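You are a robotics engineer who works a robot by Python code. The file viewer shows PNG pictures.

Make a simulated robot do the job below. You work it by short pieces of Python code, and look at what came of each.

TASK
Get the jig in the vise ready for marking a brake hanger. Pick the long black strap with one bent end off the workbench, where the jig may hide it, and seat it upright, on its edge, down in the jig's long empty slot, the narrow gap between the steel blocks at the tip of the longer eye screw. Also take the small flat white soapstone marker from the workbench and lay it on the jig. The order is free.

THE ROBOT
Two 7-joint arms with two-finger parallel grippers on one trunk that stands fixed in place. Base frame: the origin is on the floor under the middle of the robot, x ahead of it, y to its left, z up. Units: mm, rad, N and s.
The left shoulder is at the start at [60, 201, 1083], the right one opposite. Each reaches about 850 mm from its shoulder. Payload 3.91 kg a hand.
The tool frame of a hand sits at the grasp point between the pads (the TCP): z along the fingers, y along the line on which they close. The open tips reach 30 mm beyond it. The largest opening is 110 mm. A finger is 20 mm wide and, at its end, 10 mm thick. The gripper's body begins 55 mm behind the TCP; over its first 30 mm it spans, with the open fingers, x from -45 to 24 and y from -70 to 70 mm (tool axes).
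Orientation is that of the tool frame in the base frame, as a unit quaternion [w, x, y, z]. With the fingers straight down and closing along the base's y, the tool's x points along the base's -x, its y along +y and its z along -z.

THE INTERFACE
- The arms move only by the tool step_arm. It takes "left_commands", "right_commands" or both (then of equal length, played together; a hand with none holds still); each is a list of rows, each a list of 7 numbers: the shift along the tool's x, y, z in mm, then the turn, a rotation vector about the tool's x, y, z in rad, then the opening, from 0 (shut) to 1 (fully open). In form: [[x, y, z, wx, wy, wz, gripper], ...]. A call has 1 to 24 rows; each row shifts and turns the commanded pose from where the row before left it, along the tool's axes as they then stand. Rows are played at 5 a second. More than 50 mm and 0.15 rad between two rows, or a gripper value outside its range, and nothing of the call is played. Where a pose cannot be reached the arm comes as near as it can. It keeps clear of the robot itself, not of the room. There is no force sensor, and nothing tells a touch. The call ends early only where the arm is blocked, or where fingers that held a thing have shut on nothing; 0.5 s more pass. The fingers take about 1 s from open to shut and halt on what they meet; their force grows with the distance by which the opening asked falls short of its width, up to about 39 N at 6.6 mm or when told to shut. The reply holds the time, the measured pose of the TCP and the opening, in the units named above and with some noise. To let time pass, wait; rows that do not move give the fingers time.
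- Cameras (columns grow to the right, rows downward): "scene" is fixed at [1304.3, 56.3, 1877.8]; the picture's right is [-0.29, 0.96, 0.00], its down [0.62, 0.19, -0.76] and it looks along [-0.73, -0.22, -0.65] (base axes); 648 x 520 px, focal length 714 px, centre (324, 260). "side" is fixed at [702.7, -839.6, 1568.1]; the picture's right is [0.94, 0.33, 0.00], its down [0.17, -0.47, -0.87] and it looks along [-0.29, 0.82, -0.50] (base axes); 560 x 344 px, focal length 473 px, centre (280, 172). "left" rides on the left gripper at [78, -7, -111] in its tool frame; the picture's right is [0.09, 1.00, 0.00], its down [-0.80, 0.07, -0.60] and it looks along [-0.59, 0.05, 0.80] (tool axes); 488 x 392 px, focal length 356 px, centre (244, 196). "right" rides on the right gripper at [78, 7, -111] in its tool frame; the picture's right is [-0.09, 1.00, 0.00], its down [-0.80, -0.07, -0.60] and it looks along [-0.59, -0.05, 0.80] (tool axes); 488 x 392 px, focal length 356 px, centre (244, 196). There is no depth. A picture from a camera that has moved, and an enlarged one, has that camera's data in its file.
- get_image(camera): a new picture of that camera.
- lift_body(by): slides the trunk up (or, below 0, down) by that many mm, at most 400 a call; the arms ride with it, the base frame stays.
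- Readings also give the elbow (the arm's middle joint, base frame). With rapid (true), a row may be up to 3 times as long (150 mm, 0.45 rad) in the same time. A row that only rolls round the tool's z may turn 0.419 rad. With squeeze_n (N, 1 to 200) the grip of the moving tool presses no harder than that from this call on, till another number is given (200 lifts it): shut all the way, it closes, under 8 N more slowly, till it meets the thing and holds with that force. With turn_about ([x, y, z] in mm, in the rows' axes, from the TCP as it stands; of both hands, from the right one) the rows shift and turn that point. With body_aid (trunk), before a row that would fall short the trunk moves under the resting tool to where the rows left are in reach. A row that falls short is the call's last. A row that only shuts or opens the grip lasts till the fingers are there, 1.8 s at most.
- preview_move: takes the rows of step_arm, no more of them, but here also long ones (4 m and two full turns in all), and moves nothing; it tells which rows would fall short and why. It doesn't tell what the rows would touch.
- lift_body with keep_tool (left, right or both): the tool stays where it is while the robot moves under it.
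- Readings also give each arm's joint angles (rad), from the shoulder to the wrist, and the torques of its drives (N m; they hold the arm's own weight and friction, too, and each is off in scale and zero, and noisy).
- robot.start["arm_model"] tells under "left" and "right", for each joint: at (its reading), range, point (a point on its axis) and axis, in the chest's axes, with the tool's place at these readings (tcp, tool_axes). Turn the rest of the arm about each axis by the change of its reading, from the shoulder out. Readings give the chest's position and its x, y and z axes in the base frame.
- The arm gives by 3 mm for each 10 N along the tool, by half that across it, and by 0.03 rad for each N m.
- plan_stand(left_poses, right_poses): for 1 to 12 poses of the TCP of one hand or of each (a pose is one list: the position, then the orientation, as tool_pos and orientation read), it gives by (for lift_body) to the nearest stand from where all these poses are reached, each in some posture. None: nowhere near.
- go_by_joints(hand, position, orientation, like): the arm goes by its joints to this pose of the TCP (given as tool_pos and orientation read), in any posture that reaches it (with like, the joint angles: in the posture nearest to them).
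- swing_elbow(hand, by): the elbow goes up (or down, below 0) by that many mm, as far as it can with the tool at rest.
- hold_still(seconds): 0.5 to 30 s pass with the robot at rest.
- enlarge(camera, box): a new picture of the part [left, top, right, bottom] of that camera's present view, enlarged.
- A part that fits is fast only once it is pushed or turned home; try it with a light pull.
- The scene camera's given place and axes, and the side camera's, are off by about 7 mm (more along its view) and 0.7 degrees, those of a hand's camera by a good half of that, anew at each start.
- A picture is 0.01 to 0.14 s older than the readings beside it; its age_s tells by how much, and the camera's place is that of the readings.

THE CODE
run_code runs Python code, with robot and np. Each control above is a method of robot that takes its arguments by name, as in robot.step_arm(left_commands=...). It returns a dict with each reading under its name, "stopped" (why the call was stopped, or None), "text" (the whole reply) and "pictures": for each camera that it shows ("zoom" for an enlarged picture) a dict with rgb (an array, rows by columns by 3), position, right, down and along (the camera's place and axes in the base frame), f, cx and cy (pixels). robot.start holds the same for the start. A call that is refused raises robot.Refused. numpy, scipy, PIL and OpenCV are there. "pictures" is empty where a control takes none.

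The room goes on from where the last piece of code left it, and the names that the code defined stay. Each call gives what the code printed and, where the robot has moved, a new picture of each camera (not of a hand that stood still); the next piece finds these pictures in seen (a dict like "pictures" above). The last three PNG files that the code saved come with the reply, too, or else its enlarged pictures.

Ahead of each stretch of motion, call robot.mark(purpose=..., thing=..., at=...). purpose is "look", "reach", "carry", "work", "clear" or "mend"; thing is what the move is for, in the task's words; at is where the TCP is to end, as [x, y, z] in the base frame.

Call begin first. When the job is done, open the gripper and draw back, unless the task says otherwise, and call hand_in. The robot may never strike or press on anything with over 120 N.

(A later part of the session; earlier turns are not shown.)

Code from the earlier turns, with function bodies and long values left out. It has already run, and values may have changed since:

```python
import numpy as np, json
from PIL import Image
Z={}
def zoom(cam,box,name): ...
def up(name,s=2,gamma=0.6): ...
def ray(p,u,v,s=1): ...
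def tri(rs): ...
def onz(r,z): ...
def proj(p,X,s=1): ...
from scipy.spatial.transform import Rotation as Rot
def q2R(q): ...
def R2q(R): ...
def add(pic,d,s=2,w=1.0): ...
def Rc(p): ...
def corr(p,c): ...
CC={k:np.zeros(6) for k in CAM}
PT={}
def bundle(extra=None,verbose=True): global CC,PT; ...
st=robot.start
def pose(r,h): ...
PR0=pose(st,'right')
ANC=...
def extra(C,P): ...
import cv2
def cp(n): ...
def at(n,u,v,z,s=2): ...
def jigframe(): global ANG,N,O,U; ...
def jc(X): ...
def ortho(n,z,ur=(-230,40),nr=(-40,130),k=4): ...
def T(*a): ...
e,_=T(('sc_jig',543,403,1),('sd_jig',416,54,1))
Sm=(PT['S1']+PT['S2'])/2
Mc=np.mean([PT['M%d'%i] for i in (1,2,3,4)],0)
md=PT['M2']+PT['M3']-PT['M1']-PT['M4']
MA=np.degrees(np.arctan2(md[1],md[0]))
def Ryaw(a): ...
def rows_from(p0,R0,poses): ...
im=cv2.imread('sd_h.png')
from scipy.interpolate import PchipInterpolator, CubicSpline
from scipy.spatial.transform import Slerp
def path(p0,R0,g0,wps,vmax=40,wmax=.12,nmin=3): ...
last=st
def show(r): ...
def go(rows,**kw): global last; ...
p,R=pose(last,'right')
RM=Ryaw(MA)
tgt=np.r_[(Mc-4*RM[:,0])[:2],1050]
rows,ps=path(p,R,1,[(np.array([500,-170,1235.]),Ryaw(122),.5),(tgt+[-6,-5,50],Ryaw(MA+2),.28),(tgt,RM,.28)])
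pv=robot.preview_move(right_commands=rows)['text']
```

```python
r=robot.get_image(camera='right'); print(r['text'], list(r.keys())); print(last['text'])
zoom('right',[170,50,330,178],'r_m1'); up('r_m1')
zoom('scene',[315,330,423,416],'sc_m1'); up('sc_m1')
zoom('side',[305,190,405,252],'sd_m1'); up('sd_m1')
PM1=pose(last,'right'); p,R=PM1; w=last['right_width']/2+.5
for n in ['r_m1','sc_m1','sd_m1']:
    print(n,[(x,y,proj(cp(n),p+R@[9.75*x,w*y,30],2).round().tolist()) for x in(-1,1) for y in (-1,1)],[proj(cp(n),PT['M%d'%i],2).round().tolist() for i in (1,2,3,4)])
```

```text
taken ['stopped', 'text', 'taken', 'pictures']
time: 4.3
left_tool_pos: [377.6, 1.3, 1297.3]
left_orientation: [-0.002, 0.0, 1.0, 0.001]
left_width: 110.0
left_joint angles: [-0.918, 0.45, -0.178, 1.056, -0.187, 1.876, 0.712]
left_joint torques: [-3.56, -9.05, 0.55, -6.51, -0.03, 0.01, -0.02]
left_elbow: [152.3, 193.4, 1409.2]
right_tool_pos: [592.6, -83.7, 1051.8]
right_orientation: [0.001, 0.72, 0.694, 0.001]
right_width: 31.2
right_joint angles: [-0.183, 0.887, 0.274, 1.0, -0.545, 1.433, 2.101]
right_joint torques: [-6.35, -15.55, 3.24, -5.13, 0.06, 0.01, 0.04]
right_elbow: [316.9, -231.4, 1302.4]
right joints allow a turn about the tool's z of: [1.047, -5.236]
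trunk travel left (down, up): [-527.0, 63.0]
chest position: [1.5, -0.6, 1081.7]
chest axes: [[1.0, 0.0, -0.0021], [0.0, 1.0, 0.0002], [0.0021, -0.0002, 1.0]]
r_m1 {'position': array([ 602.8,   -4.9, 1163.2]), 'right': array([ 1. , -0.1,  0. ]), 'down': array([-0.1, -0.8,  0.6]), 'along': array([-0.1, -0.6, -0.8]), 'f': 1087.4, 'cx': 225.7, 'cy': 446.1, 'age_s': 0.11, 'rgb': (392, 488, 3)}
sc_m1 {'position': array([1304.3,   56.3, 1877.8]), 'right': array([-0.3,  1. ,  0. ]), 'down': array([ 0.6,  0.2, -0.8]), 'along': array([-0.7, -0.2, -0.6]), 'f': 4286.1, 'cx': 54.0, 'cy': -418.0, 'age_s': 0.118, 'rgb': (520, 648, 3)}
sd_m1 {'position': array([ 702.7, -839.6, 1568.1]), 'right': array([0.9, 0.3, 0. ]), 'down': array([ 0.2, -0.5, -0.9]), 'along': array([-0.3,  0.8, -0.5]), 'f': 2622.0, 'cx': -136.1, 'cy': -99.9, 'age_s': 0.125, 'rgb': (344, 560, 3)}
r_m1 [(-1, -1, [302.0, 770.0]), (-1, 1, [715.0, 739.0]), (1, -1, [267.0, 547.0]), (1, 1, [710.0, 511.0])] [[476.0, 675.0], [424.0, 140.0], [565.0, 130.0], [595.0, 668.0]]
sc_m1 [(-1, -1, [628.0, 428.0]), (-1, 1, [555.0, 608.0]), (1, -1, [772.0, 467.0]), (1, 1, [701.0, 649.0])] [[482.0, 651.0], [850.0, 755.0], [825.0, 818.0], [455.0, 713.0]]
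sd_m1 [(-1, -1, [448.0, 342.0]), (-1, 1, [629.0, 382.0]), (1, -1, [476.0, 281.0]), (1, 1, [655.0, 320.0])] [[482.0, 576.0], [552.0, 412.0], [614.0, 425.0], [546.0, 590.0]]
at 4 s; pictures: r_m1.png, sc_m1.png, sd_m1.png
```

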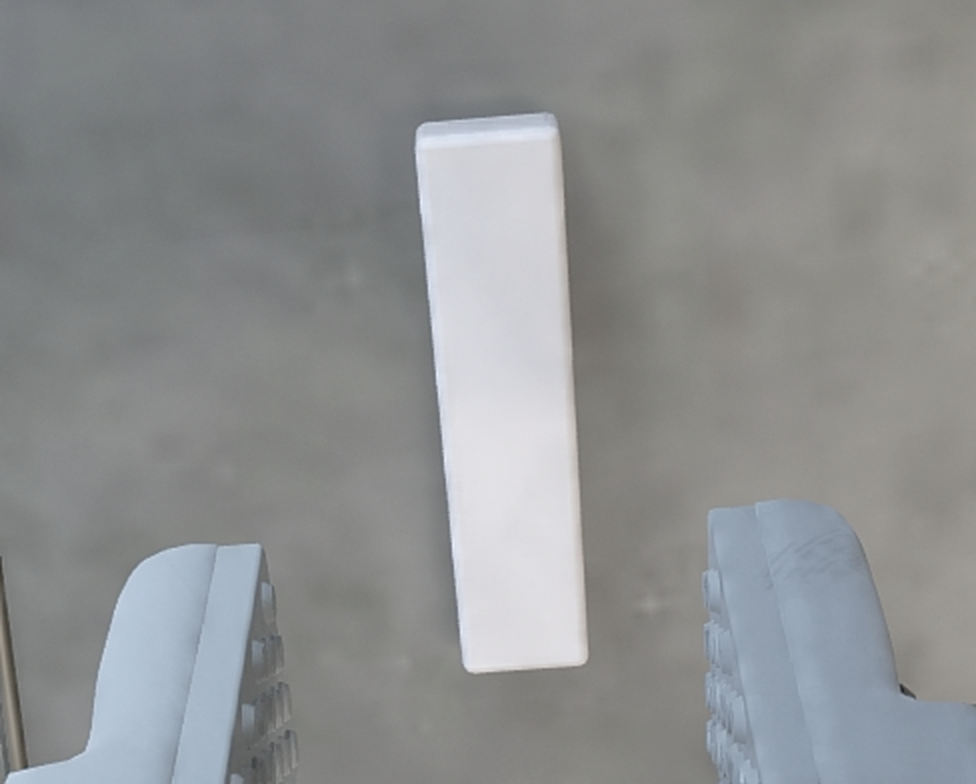

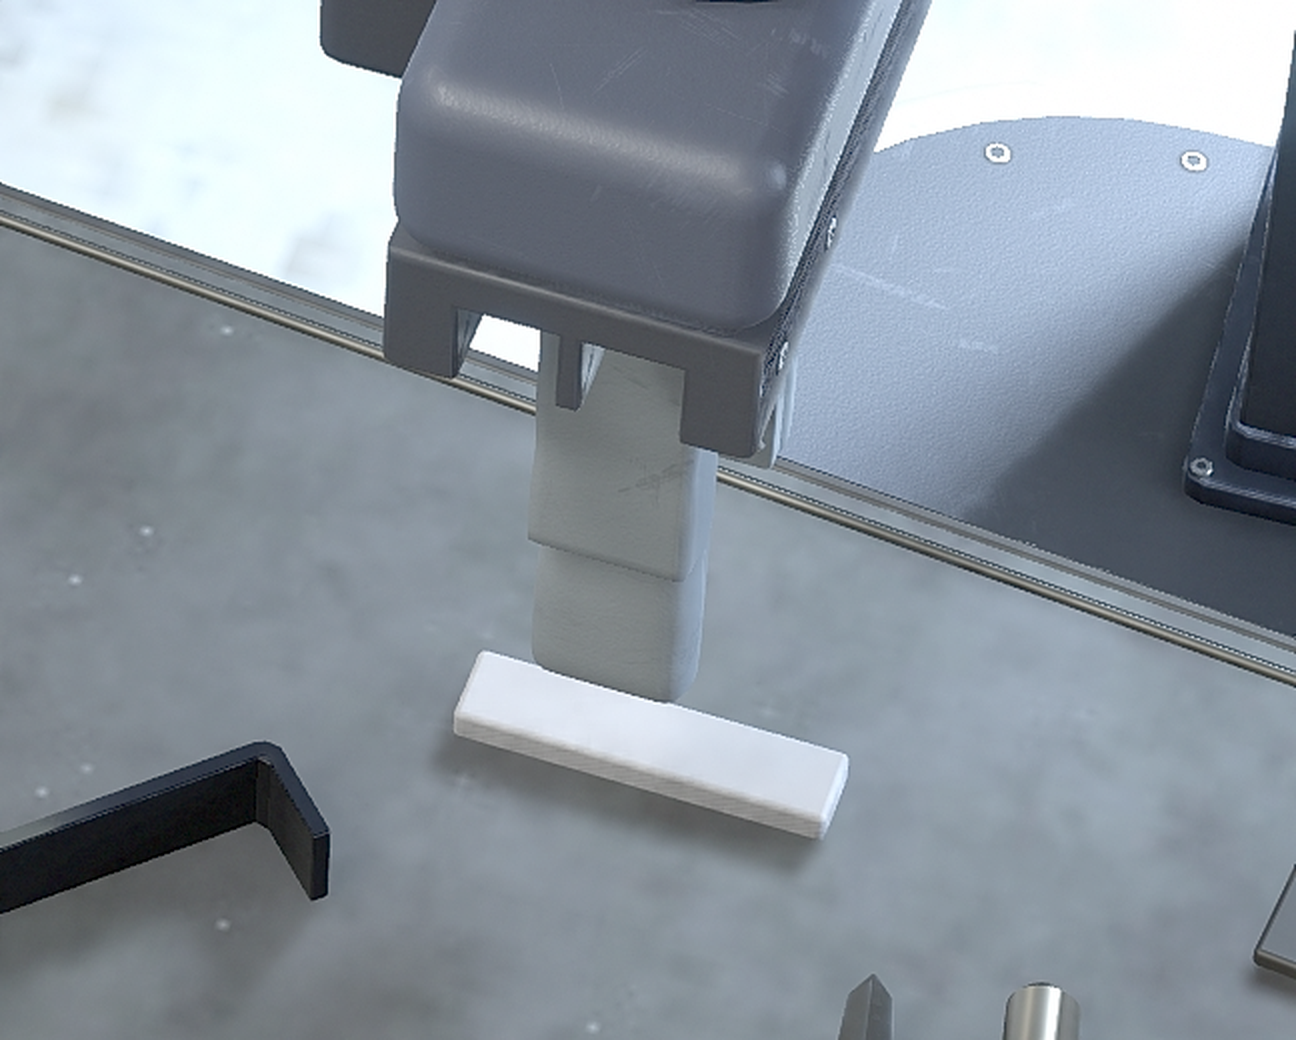

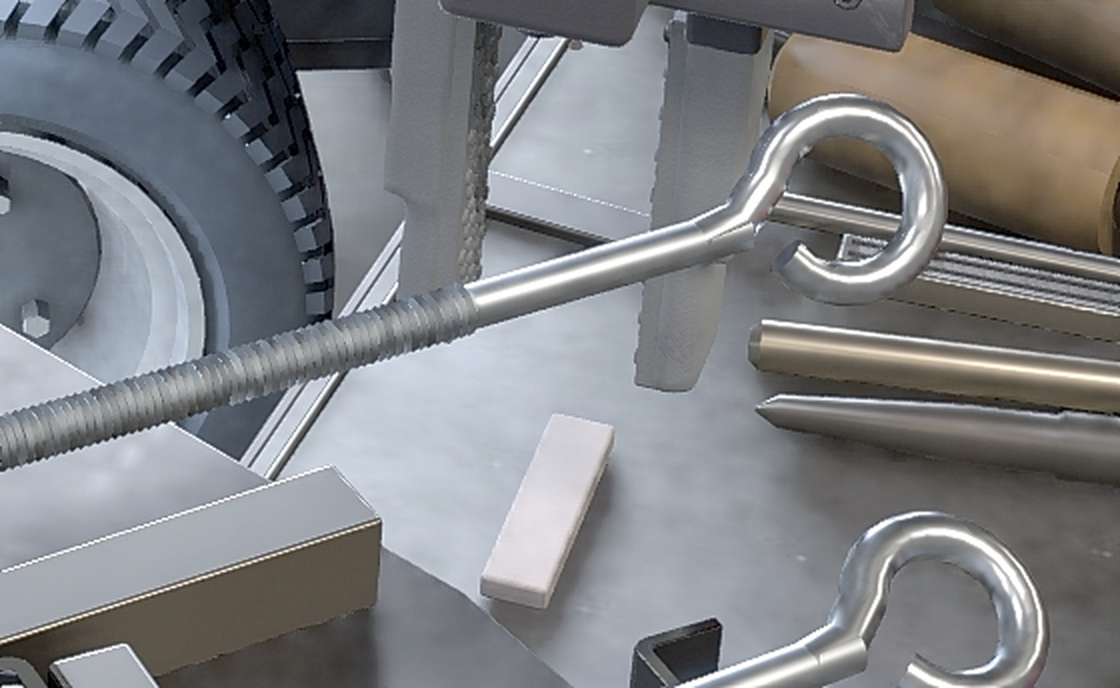

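```python
add('r_m1',dict(M1=(466,673),M2=(416,146),M3=(558,135),M4=(588,665)),w=.6)
ANC=[a+(55.5,) for a in ANC]
ANC+=[('r_m1',PM1,(1,-1),(263,543),16.2),('r_m1',PM1,(1,1),(708,508),16.2),('sd_m1',PM1,(-1,1),(635,384),16.2),('sc_m1',PM1,(1,-1),(773,468),16.2)]
def extra(C,P):
    r=[]
    for n,(p,R),(sx,sy),uv,w in ANC:
        pc=corr(Z[n],C[n.split('_')[0]]); X=p+R@[9.75*sx,w*sy,30]
        dist=np.linalg.norm(X-pc['position'])
        r+=list((proj(pc,X,2)-uv)*dist/pc['f']/2/0.35)
    return np.array(r)
bundle(extra,False); print(extra(CC,PT).reshape(-1,2).T); jigframe()
for k in ['K1','K2','K6','M1','M2','M3','M4','S1','S2','S3','A3','B2','P2']: print(k,PT[k])
Mc=np.mean([PT['M%d'%i] for i in (1,2,3,4)],0); md=PT['M2']+PT['M3']-PT['M1']-PT['M4']; MA=np.degrees(np.arctan2(md[1],md[0])); print('marker',Mc,MA)
ZB=np.mean([PT['K%d'%i][2] for i in range(1,8)])
p,R=pose(last,'right'); RM=Ryaw(MA); tgt=np.r_[(Mc-4*RM[:,0])[:2],ZB+31.2]; print(tgt)
if abs(ZB-980)<1.5:
    rows,ps=path(p,R,.28,[(tgt,RM,.28)],vmax=15)
    robot.mark(purpose='reach',thing='soapstone marker',at=tgt.tolist())
    go(rows)
    zoom('right',[170,70,330,198],'r_m2'); up('r_m2')
    zoom('side',[305,200,405,262],'sd_m2'); up('sd_m2')
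```

```text
[[ 0.5 -0.4 -1.9  0.4 -0.1 -1.3  1.3  0.3  0.7  0.1  0.5  0.5 -0.1 -1.
  -0.9  0.3  0.4 -0.8 -0.5]
 [ 0.   0.3  0.5 -0.7  0.6  0.2  0.2 -0.2 -0.3  0.2 -0.8 -0.2 -0.5 -0.1
  -0.5  0.7  0.5 -1.1  0.4]]
ang 130.9616973359419 gap 4.657351856286539 O [ 481.8 -284.7    0. ]
K1 [ 637.9 -128.8  979.9]
K2 [ 624.6 -157.5  979.9]
K6 [639.  -78.8 980. ]
M1 [ 587.7 -107.9  984.3]
M2 [589.7 -57.4 984.7]
M3 [601.2 -57.9 985.1]
M4 [ 599.1 -108.4  984.7]
S1 [ 682.8 -201.9  993. ]
S2 [ 684.6 -200.4  993.2]
S3 [ 629.3 -117.1  993.2]
A3 [ 483.2 -290.  1152.7]
B2 [ 483.5 -283.3 1152.8]
P2 [ 487.9 -248.8 1138.9]
marker [594.4 -82.9 984.7] 87.65725727401141
[ 594.3  -86.9 1011.1]
stopped None t 5.5 pos [ 596.2  -86.8 1010.7] jig [  74.4  216.1 1010.7] yaw 87.89 tilt [0.0, 0.0] w 31.2 elbow [327.7, -235.6, 1286.5] q [-0.14, 0.927, 0.29, 1.056, -0.579, 1.346, 2.119] tq [-6.12, -16.07, 3.39, -4.98, 0.0, -0.03, 0.02] chest [1.7, -0.6, 1081.4]
r_m2 {'position': array([ 605.7,   -8.7, 1122.3]), 'right': array([ 1. , -0.1,  0. ]), 'down': array([-0.1, -0.8,  0.6]), 'along': array([-0.1, -0.6, -0.8]), 'f': 1087.4, 'cx': 225.7, 'cy': 385.1, 'age_s': 0.124, 'rgb': (392, 488, 3)}
sd_m2 {'position': array([ 702.7, -839.6, 1568.1]), 'right': array([0.9, 0.3, 0. ]), 'down': array([ 0.2, -0.5, -0.9]), 'along': array([-0.3,  0.8, -0.5]), 'f': 2622.0, 'cx': -136.1, 'cy': -155.4, 'age_s': 0.106, 'rgb': (344, 560, 3)}
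at 5 s; pictures: scene, right, side, r_m2.png, sd_m2.png
```

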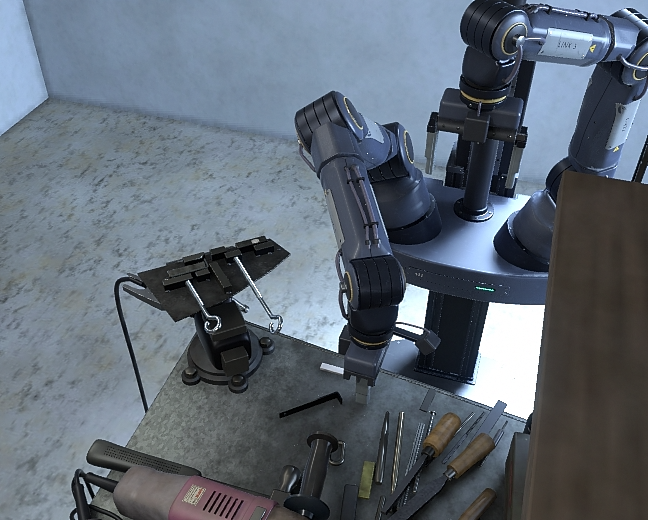

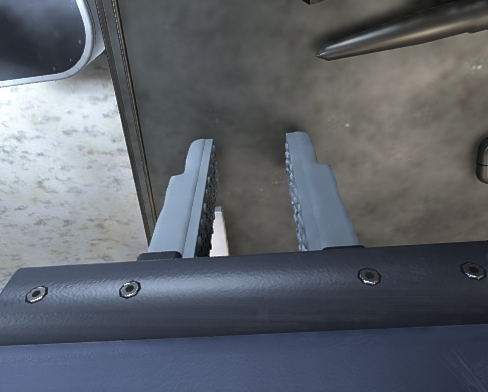

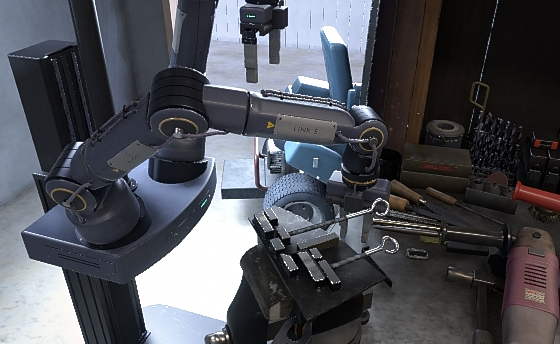

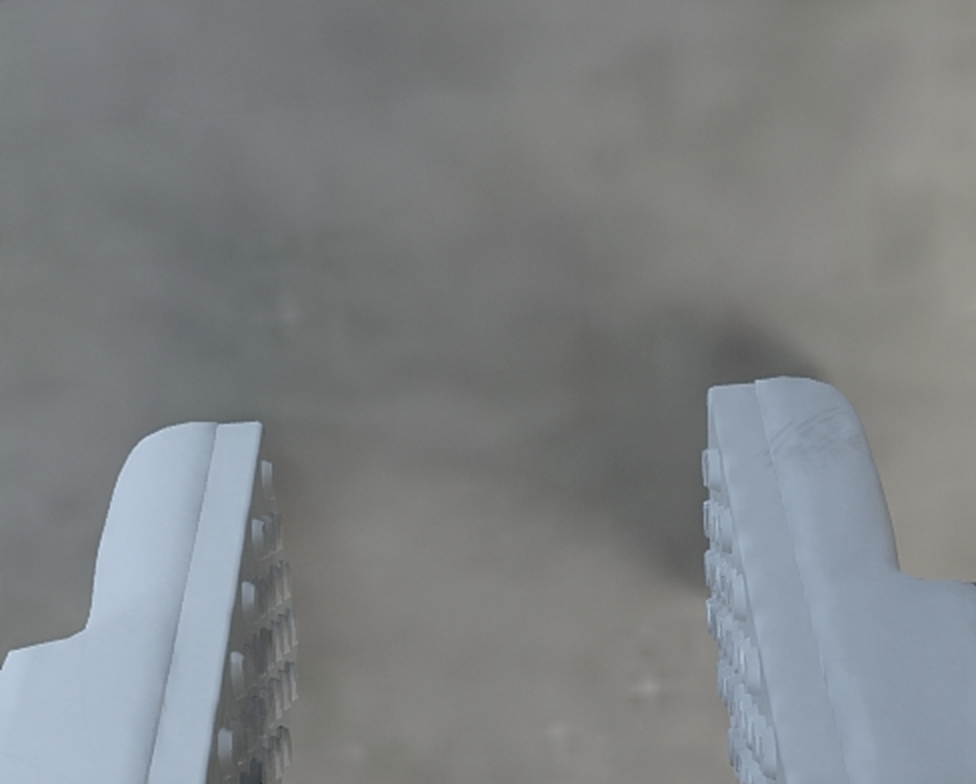

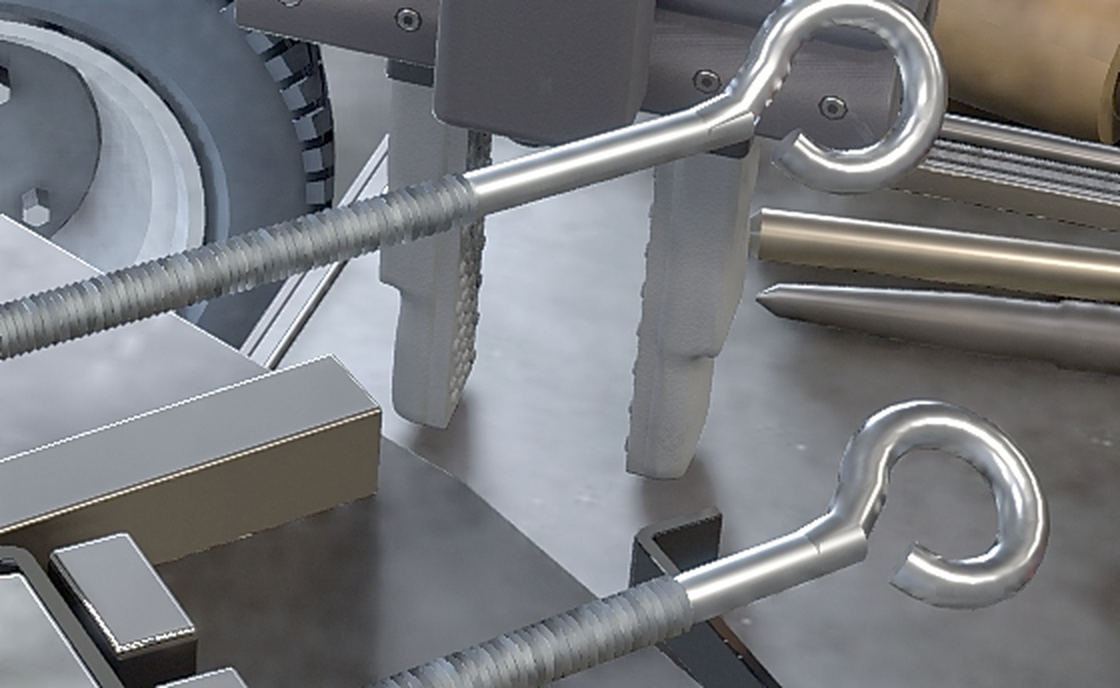

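```python
zoom('scene',[274,335,394,431],'sc_m3'); up('sc_m3')
zoom('right',[170,175,290,271],'r_m3'); up('r_m3')
zoom('left',[85,130,205,226],'l_m3'); up('l_m3')
for n in ('sc_m3','l_m3'): print([ (k,proj(cp(n),PT[k],2).round().tolist()) for k in ('S1','S2','S3','S4')])
```

```text
sc_m3 {'position': array([1304.3,   56.3, 1877.8]), 'right': array([-0.3,  1. ,  0. ]), 'down': array([ 0.6,  0.2, -0.8]), 'along': array([-0.7, -0.2, -0.6]), 'f': 3857.5, 'cx': 270.0, 'cy': -404.2, 'age_s': 0.099, 'rgb': (520, 648, 3)}
r_m3 {'position': array([ 605.7,   -8.7, 1122.3]), 'right': array([ 1. , -0.1,  0. ]), 'down': array([-0.1, -0.8,  0.6]), 'along': array([-0.1, -0.6, -0.8]), 'f': 1449.8, 'cx': 300.9, 'cy': 86.2, 'age_s': 0.124, 'rgb': (392, 488, 3)}
l_m3 {'position': array([ 299.1,   -5.6, 1408.3]), 'right': array([-0.1,  1. ,  0. ]), 'down': array([0.8, 0.1, 0.6]), 'along': array([ 0.6,  0.1, -0.8]), 'f': 1449.8, 'cx': 646.6, 'cy': 269.2, 'age_s': 0.104, 'rgb': (392, 488, 3)}
[('S1', [55.0, 834.0]), ('S2', [61.0, 846.0]), ('S3', [739.0, 692.0]), ('S4', [726.0, 696.0])]
[('S1', [95.0, 766.0]), ('S2', [104.0, 774.0]), ('S3', [525.0, 576.0]), ('S4', [517.0, 583.0])]
at 5 s; pictures: sc_m3.png, r_m3.png, l_m3.png
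```

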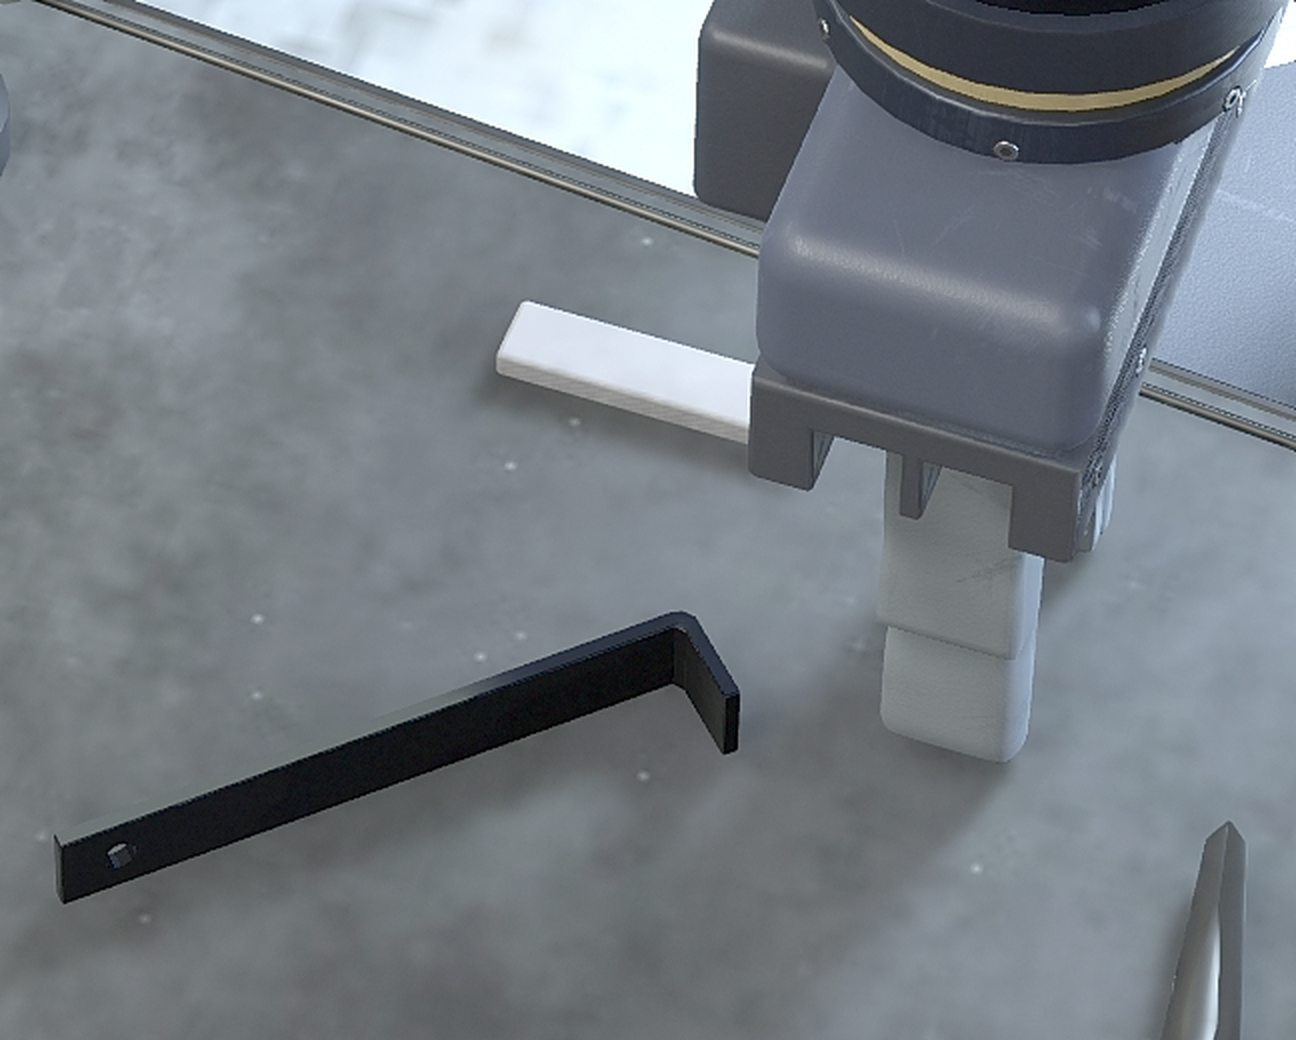

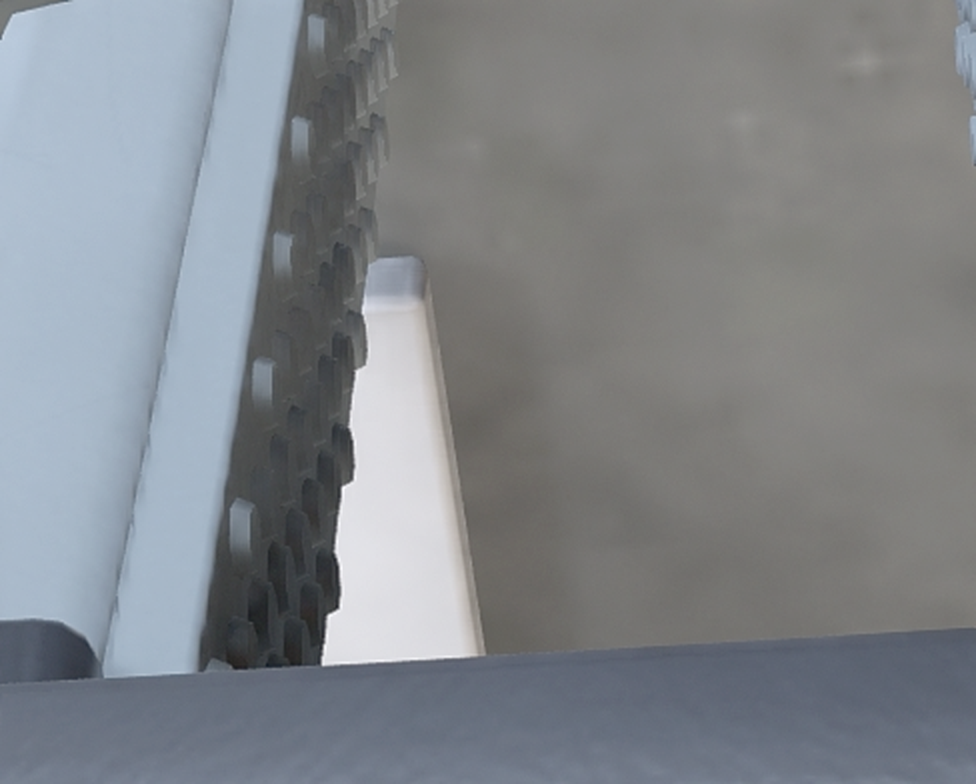

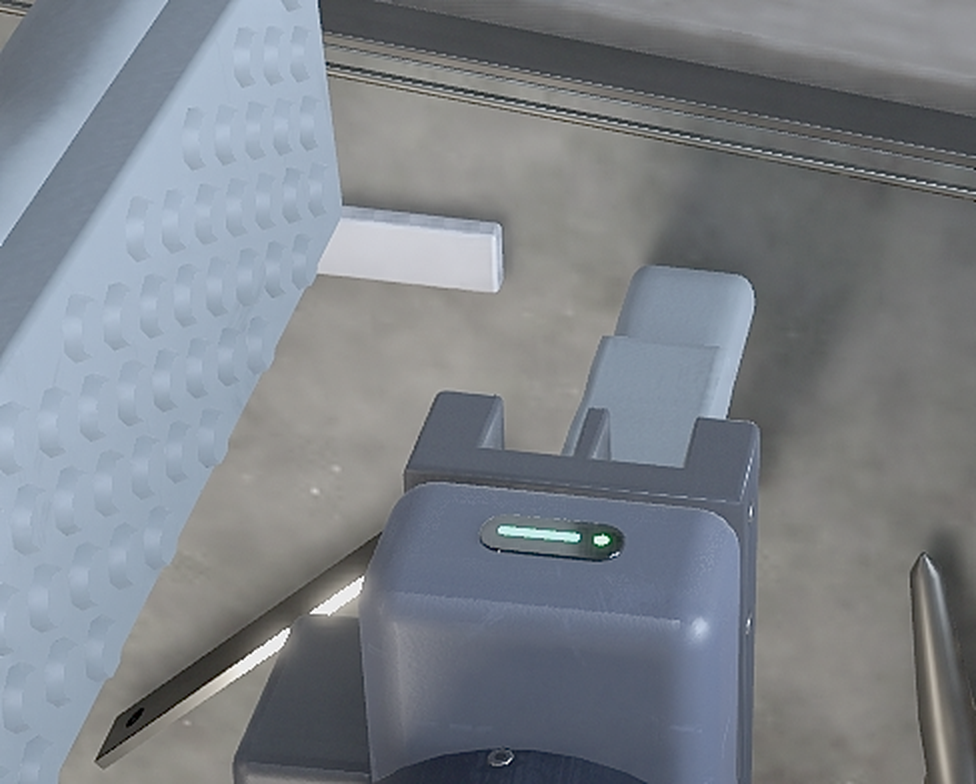

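```python
m1=at('sc_m3',524,300,984.5); m4=at('sc_m3',496,354,984.7); m2=at('l_m3',502,232,984.7); m3=at('l_m3',498,293,985); m3r=at('r_m3',428,300,984.9)
print(m1,m2,m3,m3r,m4)
Mc2=Mc+((m1-PT['M1'])+(m4-PT['M4']))/2; print(Mc2,jc(Mc2))
# simple hand model and obstacles for clearance checks
def box(x,y,z,st=4):
    g=[np.linspace(a,b,max(2,int((b-a)/st)+1)) for a,b in (x,y,z)]; return np.stack(np.meshgrid(*g),-1).reshape(-1,3)
th=np.linspace(0,2*np.pi,60)
def cyl(r,z0,z1): return np.vstack([np.c_[r*np.cos(th),r*np.sin(th),np.full(60,z)] for z in np.arange(z0,z1+1,4)])
HAND=np.vstack([box((-26,26),(-56,56),(-106,-55)),box((-46,-24),(-18,18),(-102,-58)),cyl(38,-165,-106),cyl(58,-250,-165),box((24,105),(-15,30),(-150,-100))])
def J2W(P): return O+P[:,:1]*U+P[:,1:2]*N+P[:,2:]*[0,0,1]
pl=box((-215,23),(-22,103),(1135,1153),5); pl=pl[pl[:,1]<np.interp(pl[:,0],[-185,-104,-21,23],[105,92,57,31])]
scr=np.array([[-64+(n-14)*7/160+dx,n,1147+dz] for n in range(14,160,3) for dx,dz in((3,0),(-3,0),(0,3),(0,-3))])
ring=np.array([[-57+a*np.cos(t),174+18*np.sin(t),1148+dz*np.cos(t)] for t in th for a,dz in((12,14),(12,-14),(13,0))])
OBST=J2W(np.vstack([pl,scr,ring]))
from scipy.spatial import cKDTree
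KT=cKDTree(OBST)
def clr(p,R): return KT.query(p+HAND@R.T)[0].min()
tgt=np.r_[(Mc2-3*RM[:,0])[:2],ZB+31.2]; print(tgt,clr(tgt,RM))
```

```text
[ 561.4 -171.   984.5] [ 562.1 -118.3  984.7] [ 574.3 -119.7  985. ] [ 577.7 -115.4  984.9] [ 573.  -171.7  984.7]
[ 568.3 -146.1  984.8] [ 48.  156.2 984.8]
[ 568.1 -149.1 1011.1] 37.57498207134149
at 5 s; pictures: none, as the robot has not moved
```

```python
last=robot.hold_still(seconds=0.5); show(last)
zoom('scene',[274,335,394,431],'sc_m4'); up('sc_m4')
zoom('right',[170,175,290,271],'r_m4'); up('r_m4')
zoom('left',[85,130,205,226],'l_m4'); up('l_m4')
```

```text
stopped None t 6.0 pos [ 596.1  -86.9 1011. ] jig [  74.4  216.  1011. ] yaw 87.89 tilt [0.16, -0.0] w 31.2 elbow [327.7, -235.6, 1286.5] q [-0.14, 0.925, 0.29, 1.056, -0.579, 1.346, 2.119] tq [-6.3, -15.78, 3.37, -5.06, 0.04, 0.04, 0.01] chest [1.6, -0.6, 1081.4]
sc_m4 {'position': array([1304.3,   56.3, 1877.8]), 'right': array([-0.3,  1. ,  0. ]), 'down': array([ 0.6,  0.2, -0.8]), 'along': array([-0.7, -0.2, -0.6]), 'f': 3857.5, 'cx': 270.0, 'cy': -404.2, 'age_s': 0.111, 'rgb': (520, 648, 3)}
r_m4 {'position': array([ 605.6,   -8.8, 1122.6]), 'right': array([ 1. , -0.1,  0. ]), 'down': array([-0.1, -0.8,  0.6]), 'along': array([-0.1, -0.6, -0.8]), 'f': 1449.8, 'cx': 300.9, 'cy': 86.2, 'age_s': 0.103, 'rgb': (392, 488, 3)}
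l_m4 {'position': array([ 299. ,   -5.7, 1408.2]), 'right': array([-0.1,  1. ,  0. ]), 'down': array([0.8, 0.1, 0.6]), 'along': array([ 0.6,  0.1, -0.8]), 'f': 1449.8, 'cx': 646.6, 'cy': 269.2, 'age_s': 0.115, 'rgb': (392, 488, 3)}
at 6 s; pictures: scene, side, sc_m4.png, r_m4.png, l_m4.png
```

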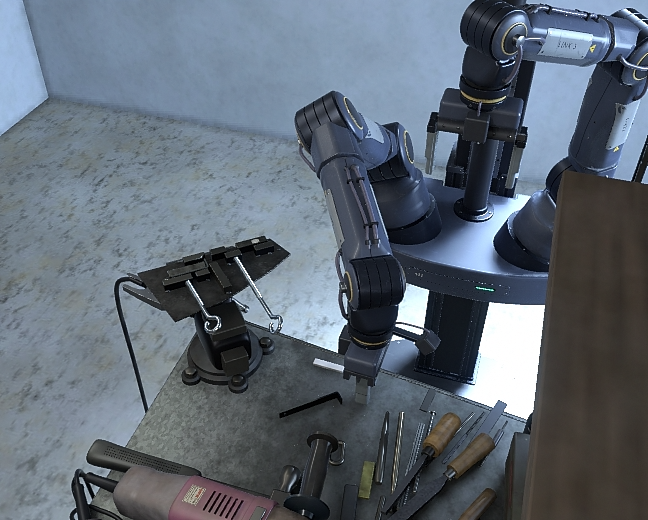

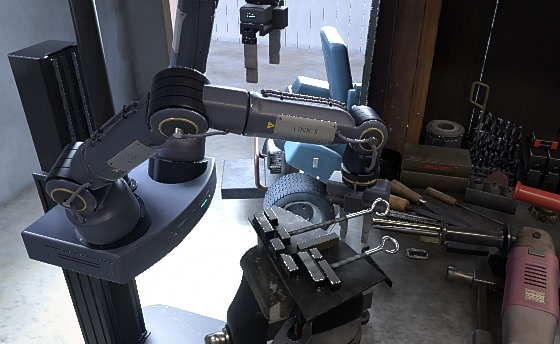

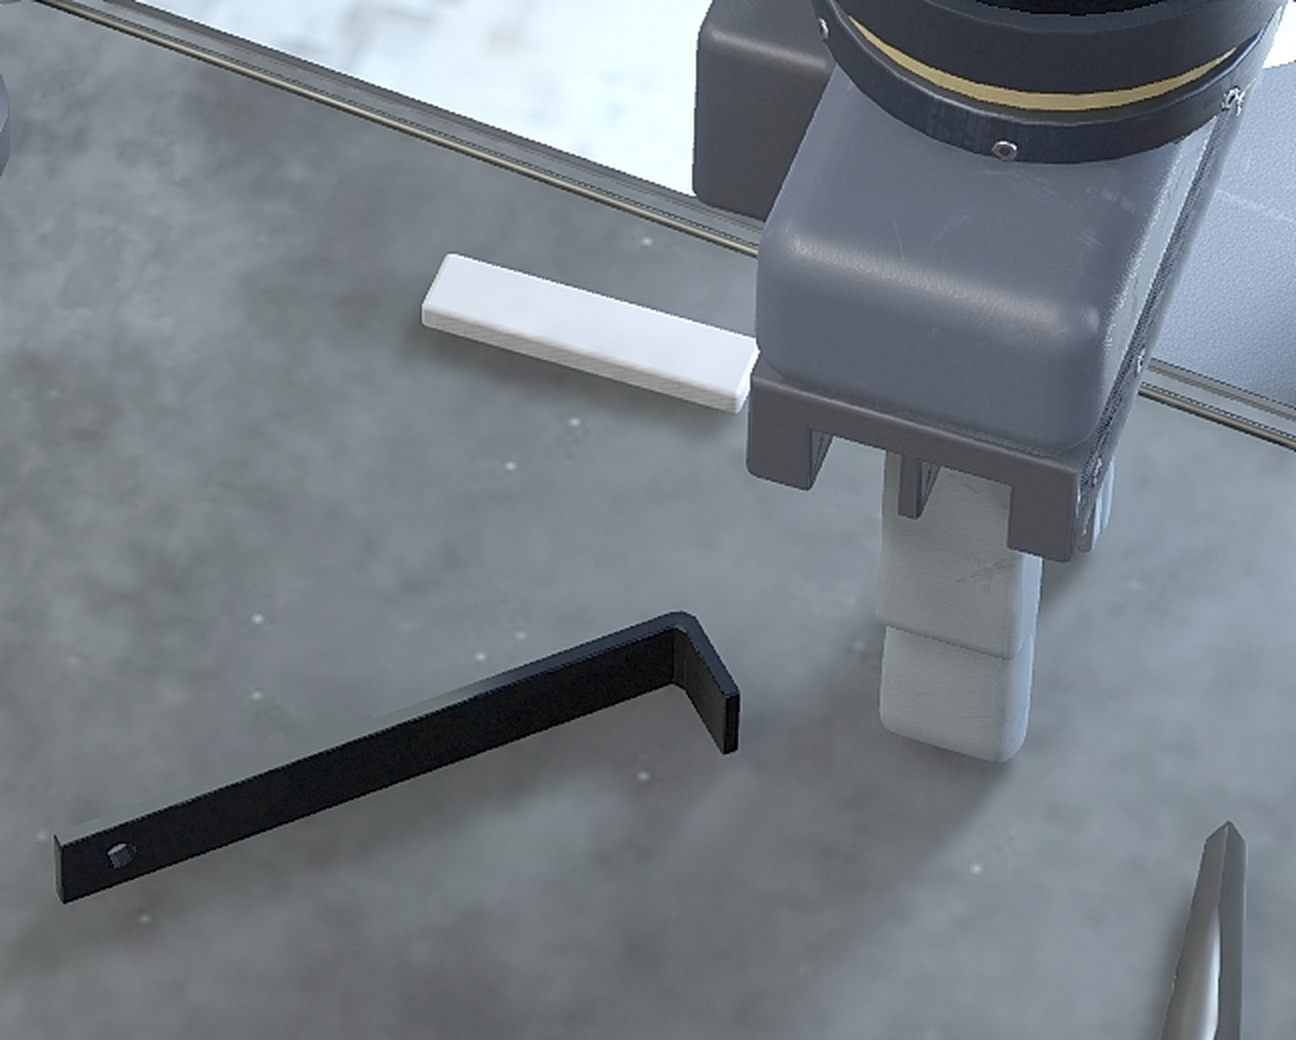

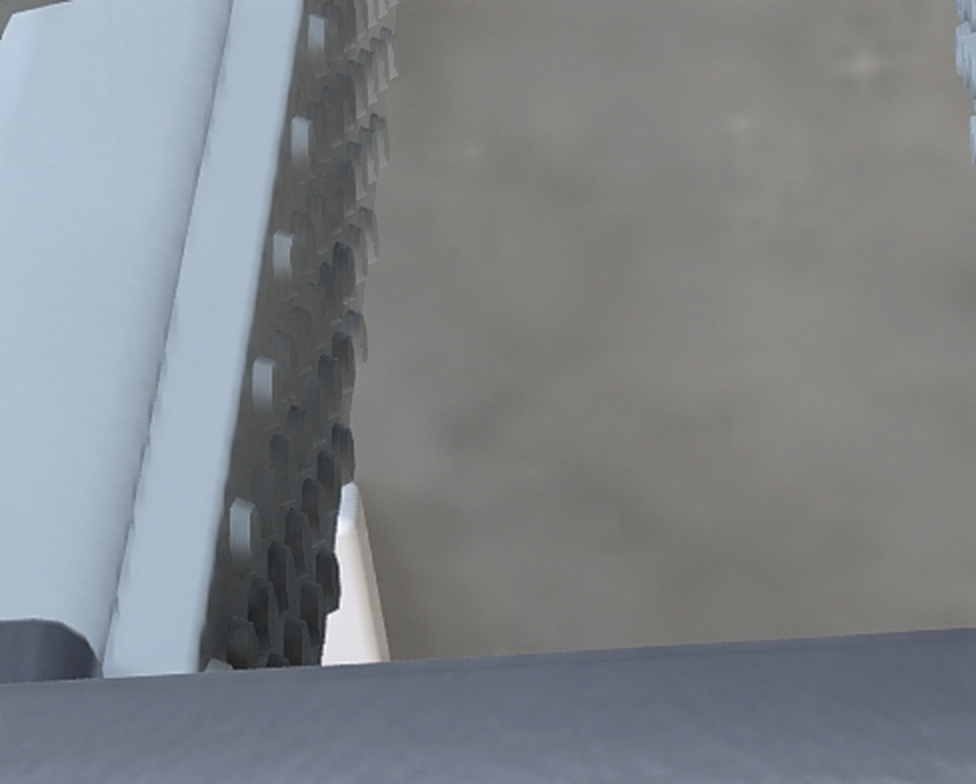

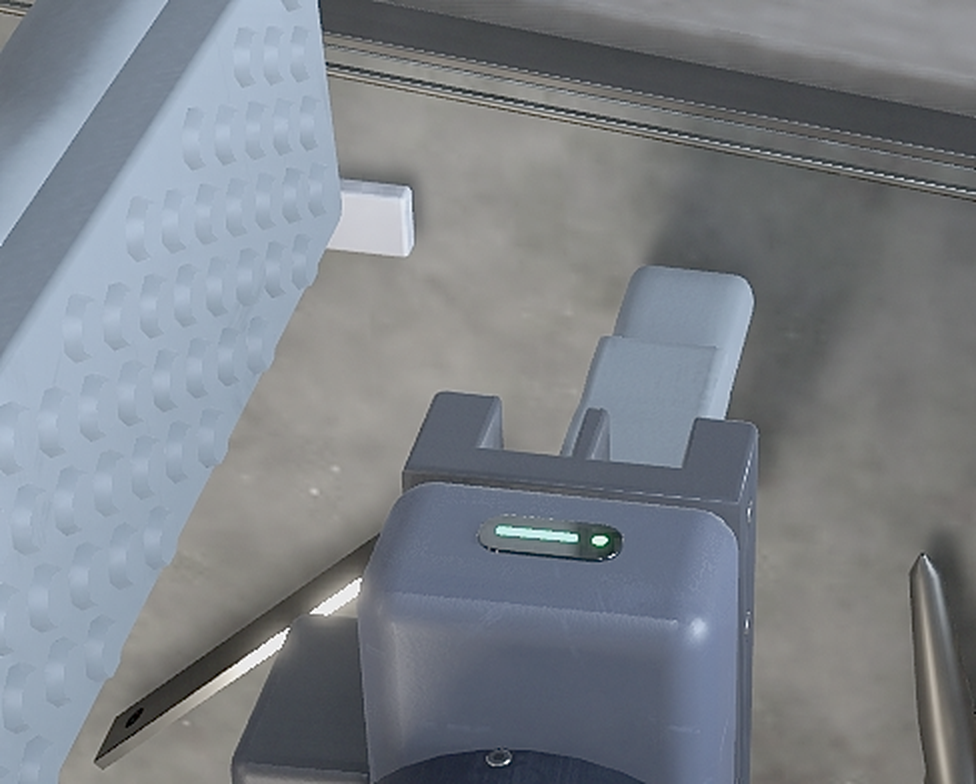

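```python
m1=at('sc_m4',448,253,984.5); m4=at('sc_m4',421,307,984.7); m3s=at('sc_m4',739,395,985); m3=at('l_m4',407,257,985); m3r=at('r_m4',353,522,984.9)
print(m1,m4,m3s,m3,m3r)
Mc2=Mc+((m1-PT['M1'])+(m4-PT['M4'])+(m3s-PT['M3']))/3; print(Mc2,jc(Mc2))
tgt=np.r_[(Mc2-3*RM[:,0])[:2],ZB+31.2]
p,R=pose(last,'right')
rows,ps=path(p,R,.28,[(p+(tgt-p)*.25+[0,0,16],RM,.28),(p+(tgt-p)*.97+[0,0,14],RM,.28),(tgt,RM,.28)],vmax=18)
c=min(clr(a,b) for a,b,_ in ps); print(len(rows),c,tgt,[a for a,_,_ in ps])
if np.linalg.norm(m3s-m3)<2 and np.linalg.norm(m3s-m3r)<2.5 and c>15:
    robot.mark(purpose='mend',thing='soapstone marker',at=tgt.tolist())
    go(rows)
    zoom('right',[170,70,330,198],'r_m5'); up('r_m5')
```

```text
[ 556.  -184.9  984.5] [ 567.7 -185.4  984.7] [ 569.7 -134.5  985. ] [ 568.2 -134.7  985. ] [ 569.7 -133.4  984.9]
[ 562.9 -159.7  984.7] [ 41.2 143.2 984.7]
8 28.564851802394145 [ 562.8 -162.7 1011.1] [array([ 594. ,  -91.8, 1017. ]), array([ 589.4, -102.2, 1026.2]), array([ 583.2, -116.2, 1027. ]), array([ 575.5, -133.8, 1026.7]), array([ 568.3, -150.2, 1026.2]), array([ 563.9, -160.1, 1025.2]), array([ 563. , -162.3, 1017.8]), array([ 562.8, -162.7, 1011.1])]
stopped None t 7.9 pos [ 562.3 -163.7 1011.2] jig [  38.6  140.1 1011.2] yaw 87.16 tilt [0.08, -0.08] w 31.2 elbow [289.9, -284.1, 1314.7] q [-0.007, 0.745, 0.267, 1.297, -0.555, 1.248, 2.044] tq [-5.66, -14.13, 3.37, -4.7, 0.0, -0.04, 0.05] chest [1.5, -0.9, 1081.4]
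r_m5 {'position': array([ 571.3,  -84.8, 1121.4]), 'right': array([ 1. , -0.1,  0. ]), 'down': array([-0.1, -0.8,  0.6]), 'along': array([-0.1, -0.6, -0.8]), 'f': 1087.4, 'cx': 225.7, 'cy': 385.1, 'age_s': 0.117, 'rgb': (392, 488, 3)}
at 8 s; pictures: scene, right, side, r_m5.png
```

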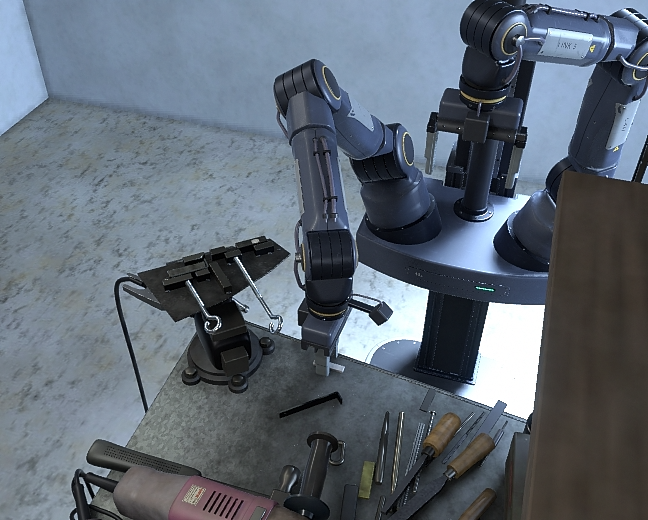

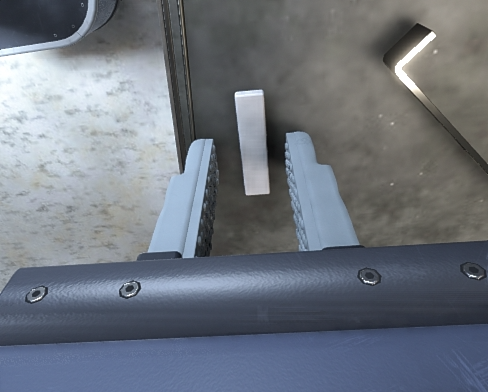

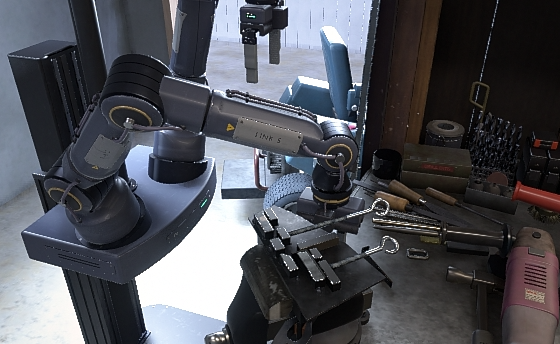

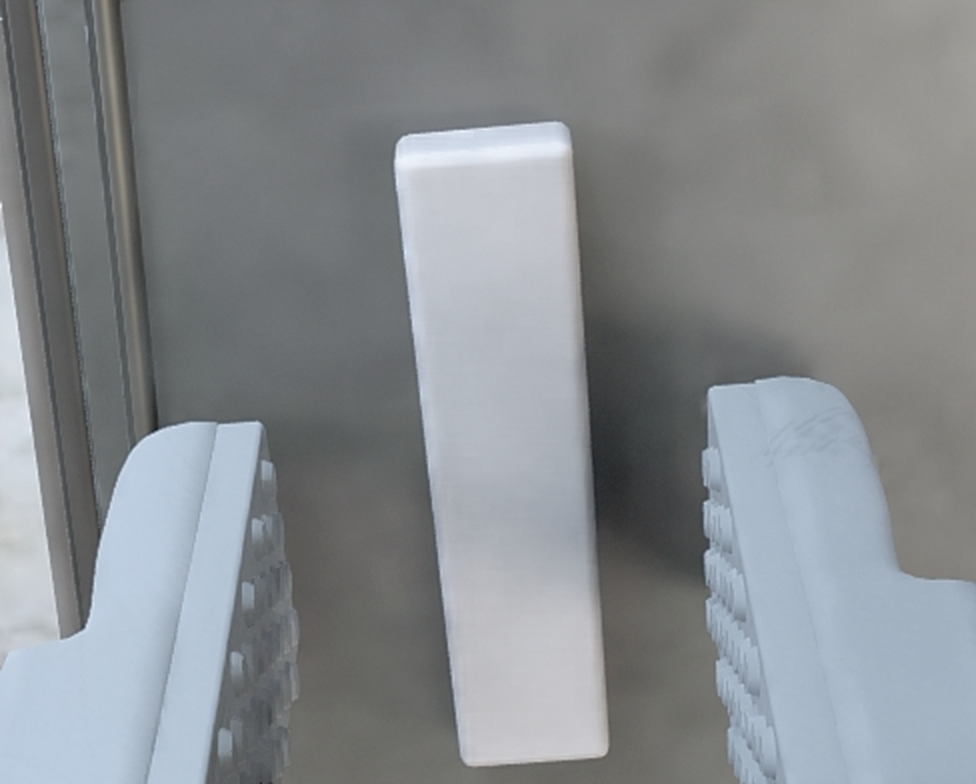

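```python
robot.mark(purpose='reach',thing='soapstone marker',at=tgt.tolist())
go([[0,0,0,0,0,0,0]],squeeze_n=12)
PG=pose(last,'right')
zoom('right',[170,70,330,198],'r_m6'); up('r_m6')
zoom('scene',[274,320,382,406],'sc_m6'); up('sc_m6')
# plate height from the feet of the blocks
for a in [(('sc_j2',451,463,2),('sd_j2',534,497,2)),(('sc_j2',273,436,2),('sd_j2',472,608,2)),(('sc_j2',770,322,2),('sd_j2',317,300,2))]: print(T(*a))
def zfoot(n,uv,k):
    zs=np.arange(1134,1146,.1); e=[np.linalg.norm(proj(cp(n),np.r_[PT[k][:2],z],2)-uv) for z in zs]; return round(zs[np.argmin(e)],1),round(min(e),1)
print(zfoot('sc_j2',(273,436),'D4'),zfoot('sc_j2',(626,429),'C3'),zfoot('sc_j2',(1009,326),'B3'),zfoot('sd_j2',(347,417),'A4'),zfoot('sd_j3',(502,436),'E1'),zfoot('sd_j3',(176,333),'G1'),zfoot('r_j',(674,341),'B2'))
```

```text
stopped None t 9.9 pos [ 560.8 -163.8 1013. ] jig [  39.5  138.9 1013. ] yaw 87.32 tilt [-0.24, 0.25] w 10.9 elbow [291.6, -285.7, 1315.1] q [-0.007, 0.749, 0.267, 1.286, -0.55, 1.258, 2.039] tq [-5.72, -13.61, 3.34, -3.95, 0.13, 0.06, 0.07] chest [1.4, -0.9, 1081.5]
r_m6 {'position': array([ 572.8,  -85. , 1124.3]), 'right': array([ 1. , -0.1, -0. ]), 'down': array([-0.1, -0.8,  0.6]), 'along': array([-0.1, -0.6, -0.8]), 'f': 1087.4, 'cx': 225.7, 'cy': 385.1, 'age_s': 0.124, 'rgb': (392, 488, 3)}
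sc_m6 {'position': array([1304.3,   56.3, 1877.8]), 'right': array([-0.3,  1. ,  0. ]), 'down': array([ 0.6,  0.2, -0.8]), 'along': array([-0.7, -0.2, -0.6]), 'f': 4286.1, 'cx': 300.0, 'cy': -358.0, 'age_s': 0.099, 'rgb': (520, 648, 3)}
(array([ 543.1, -334.9, 1140.2]), [1.1, 1.1])
(array([ 543.8, -359.2, 1140.3]), [0.2, 0.2])
(array([ 503.2, -305.8, 1140.4]), [0.6, 0.6])
(np.float64(1139.8), np.float64(0.5)) (np.float64(1139.2), np.float64(2.7)) (np.float64(1139.4), np.float64(1.1)) (np.float64(1139.4), np.float64(0.3)) (np.float64(1139.4), np.float64(2.4)) (np.float64(1139.3), np.float64(0.5)) (np.float64(1139.7), np.float64(1.9))
at 10 s; pictures: scene, right, side, r_m6.png, sc_m6.png
```

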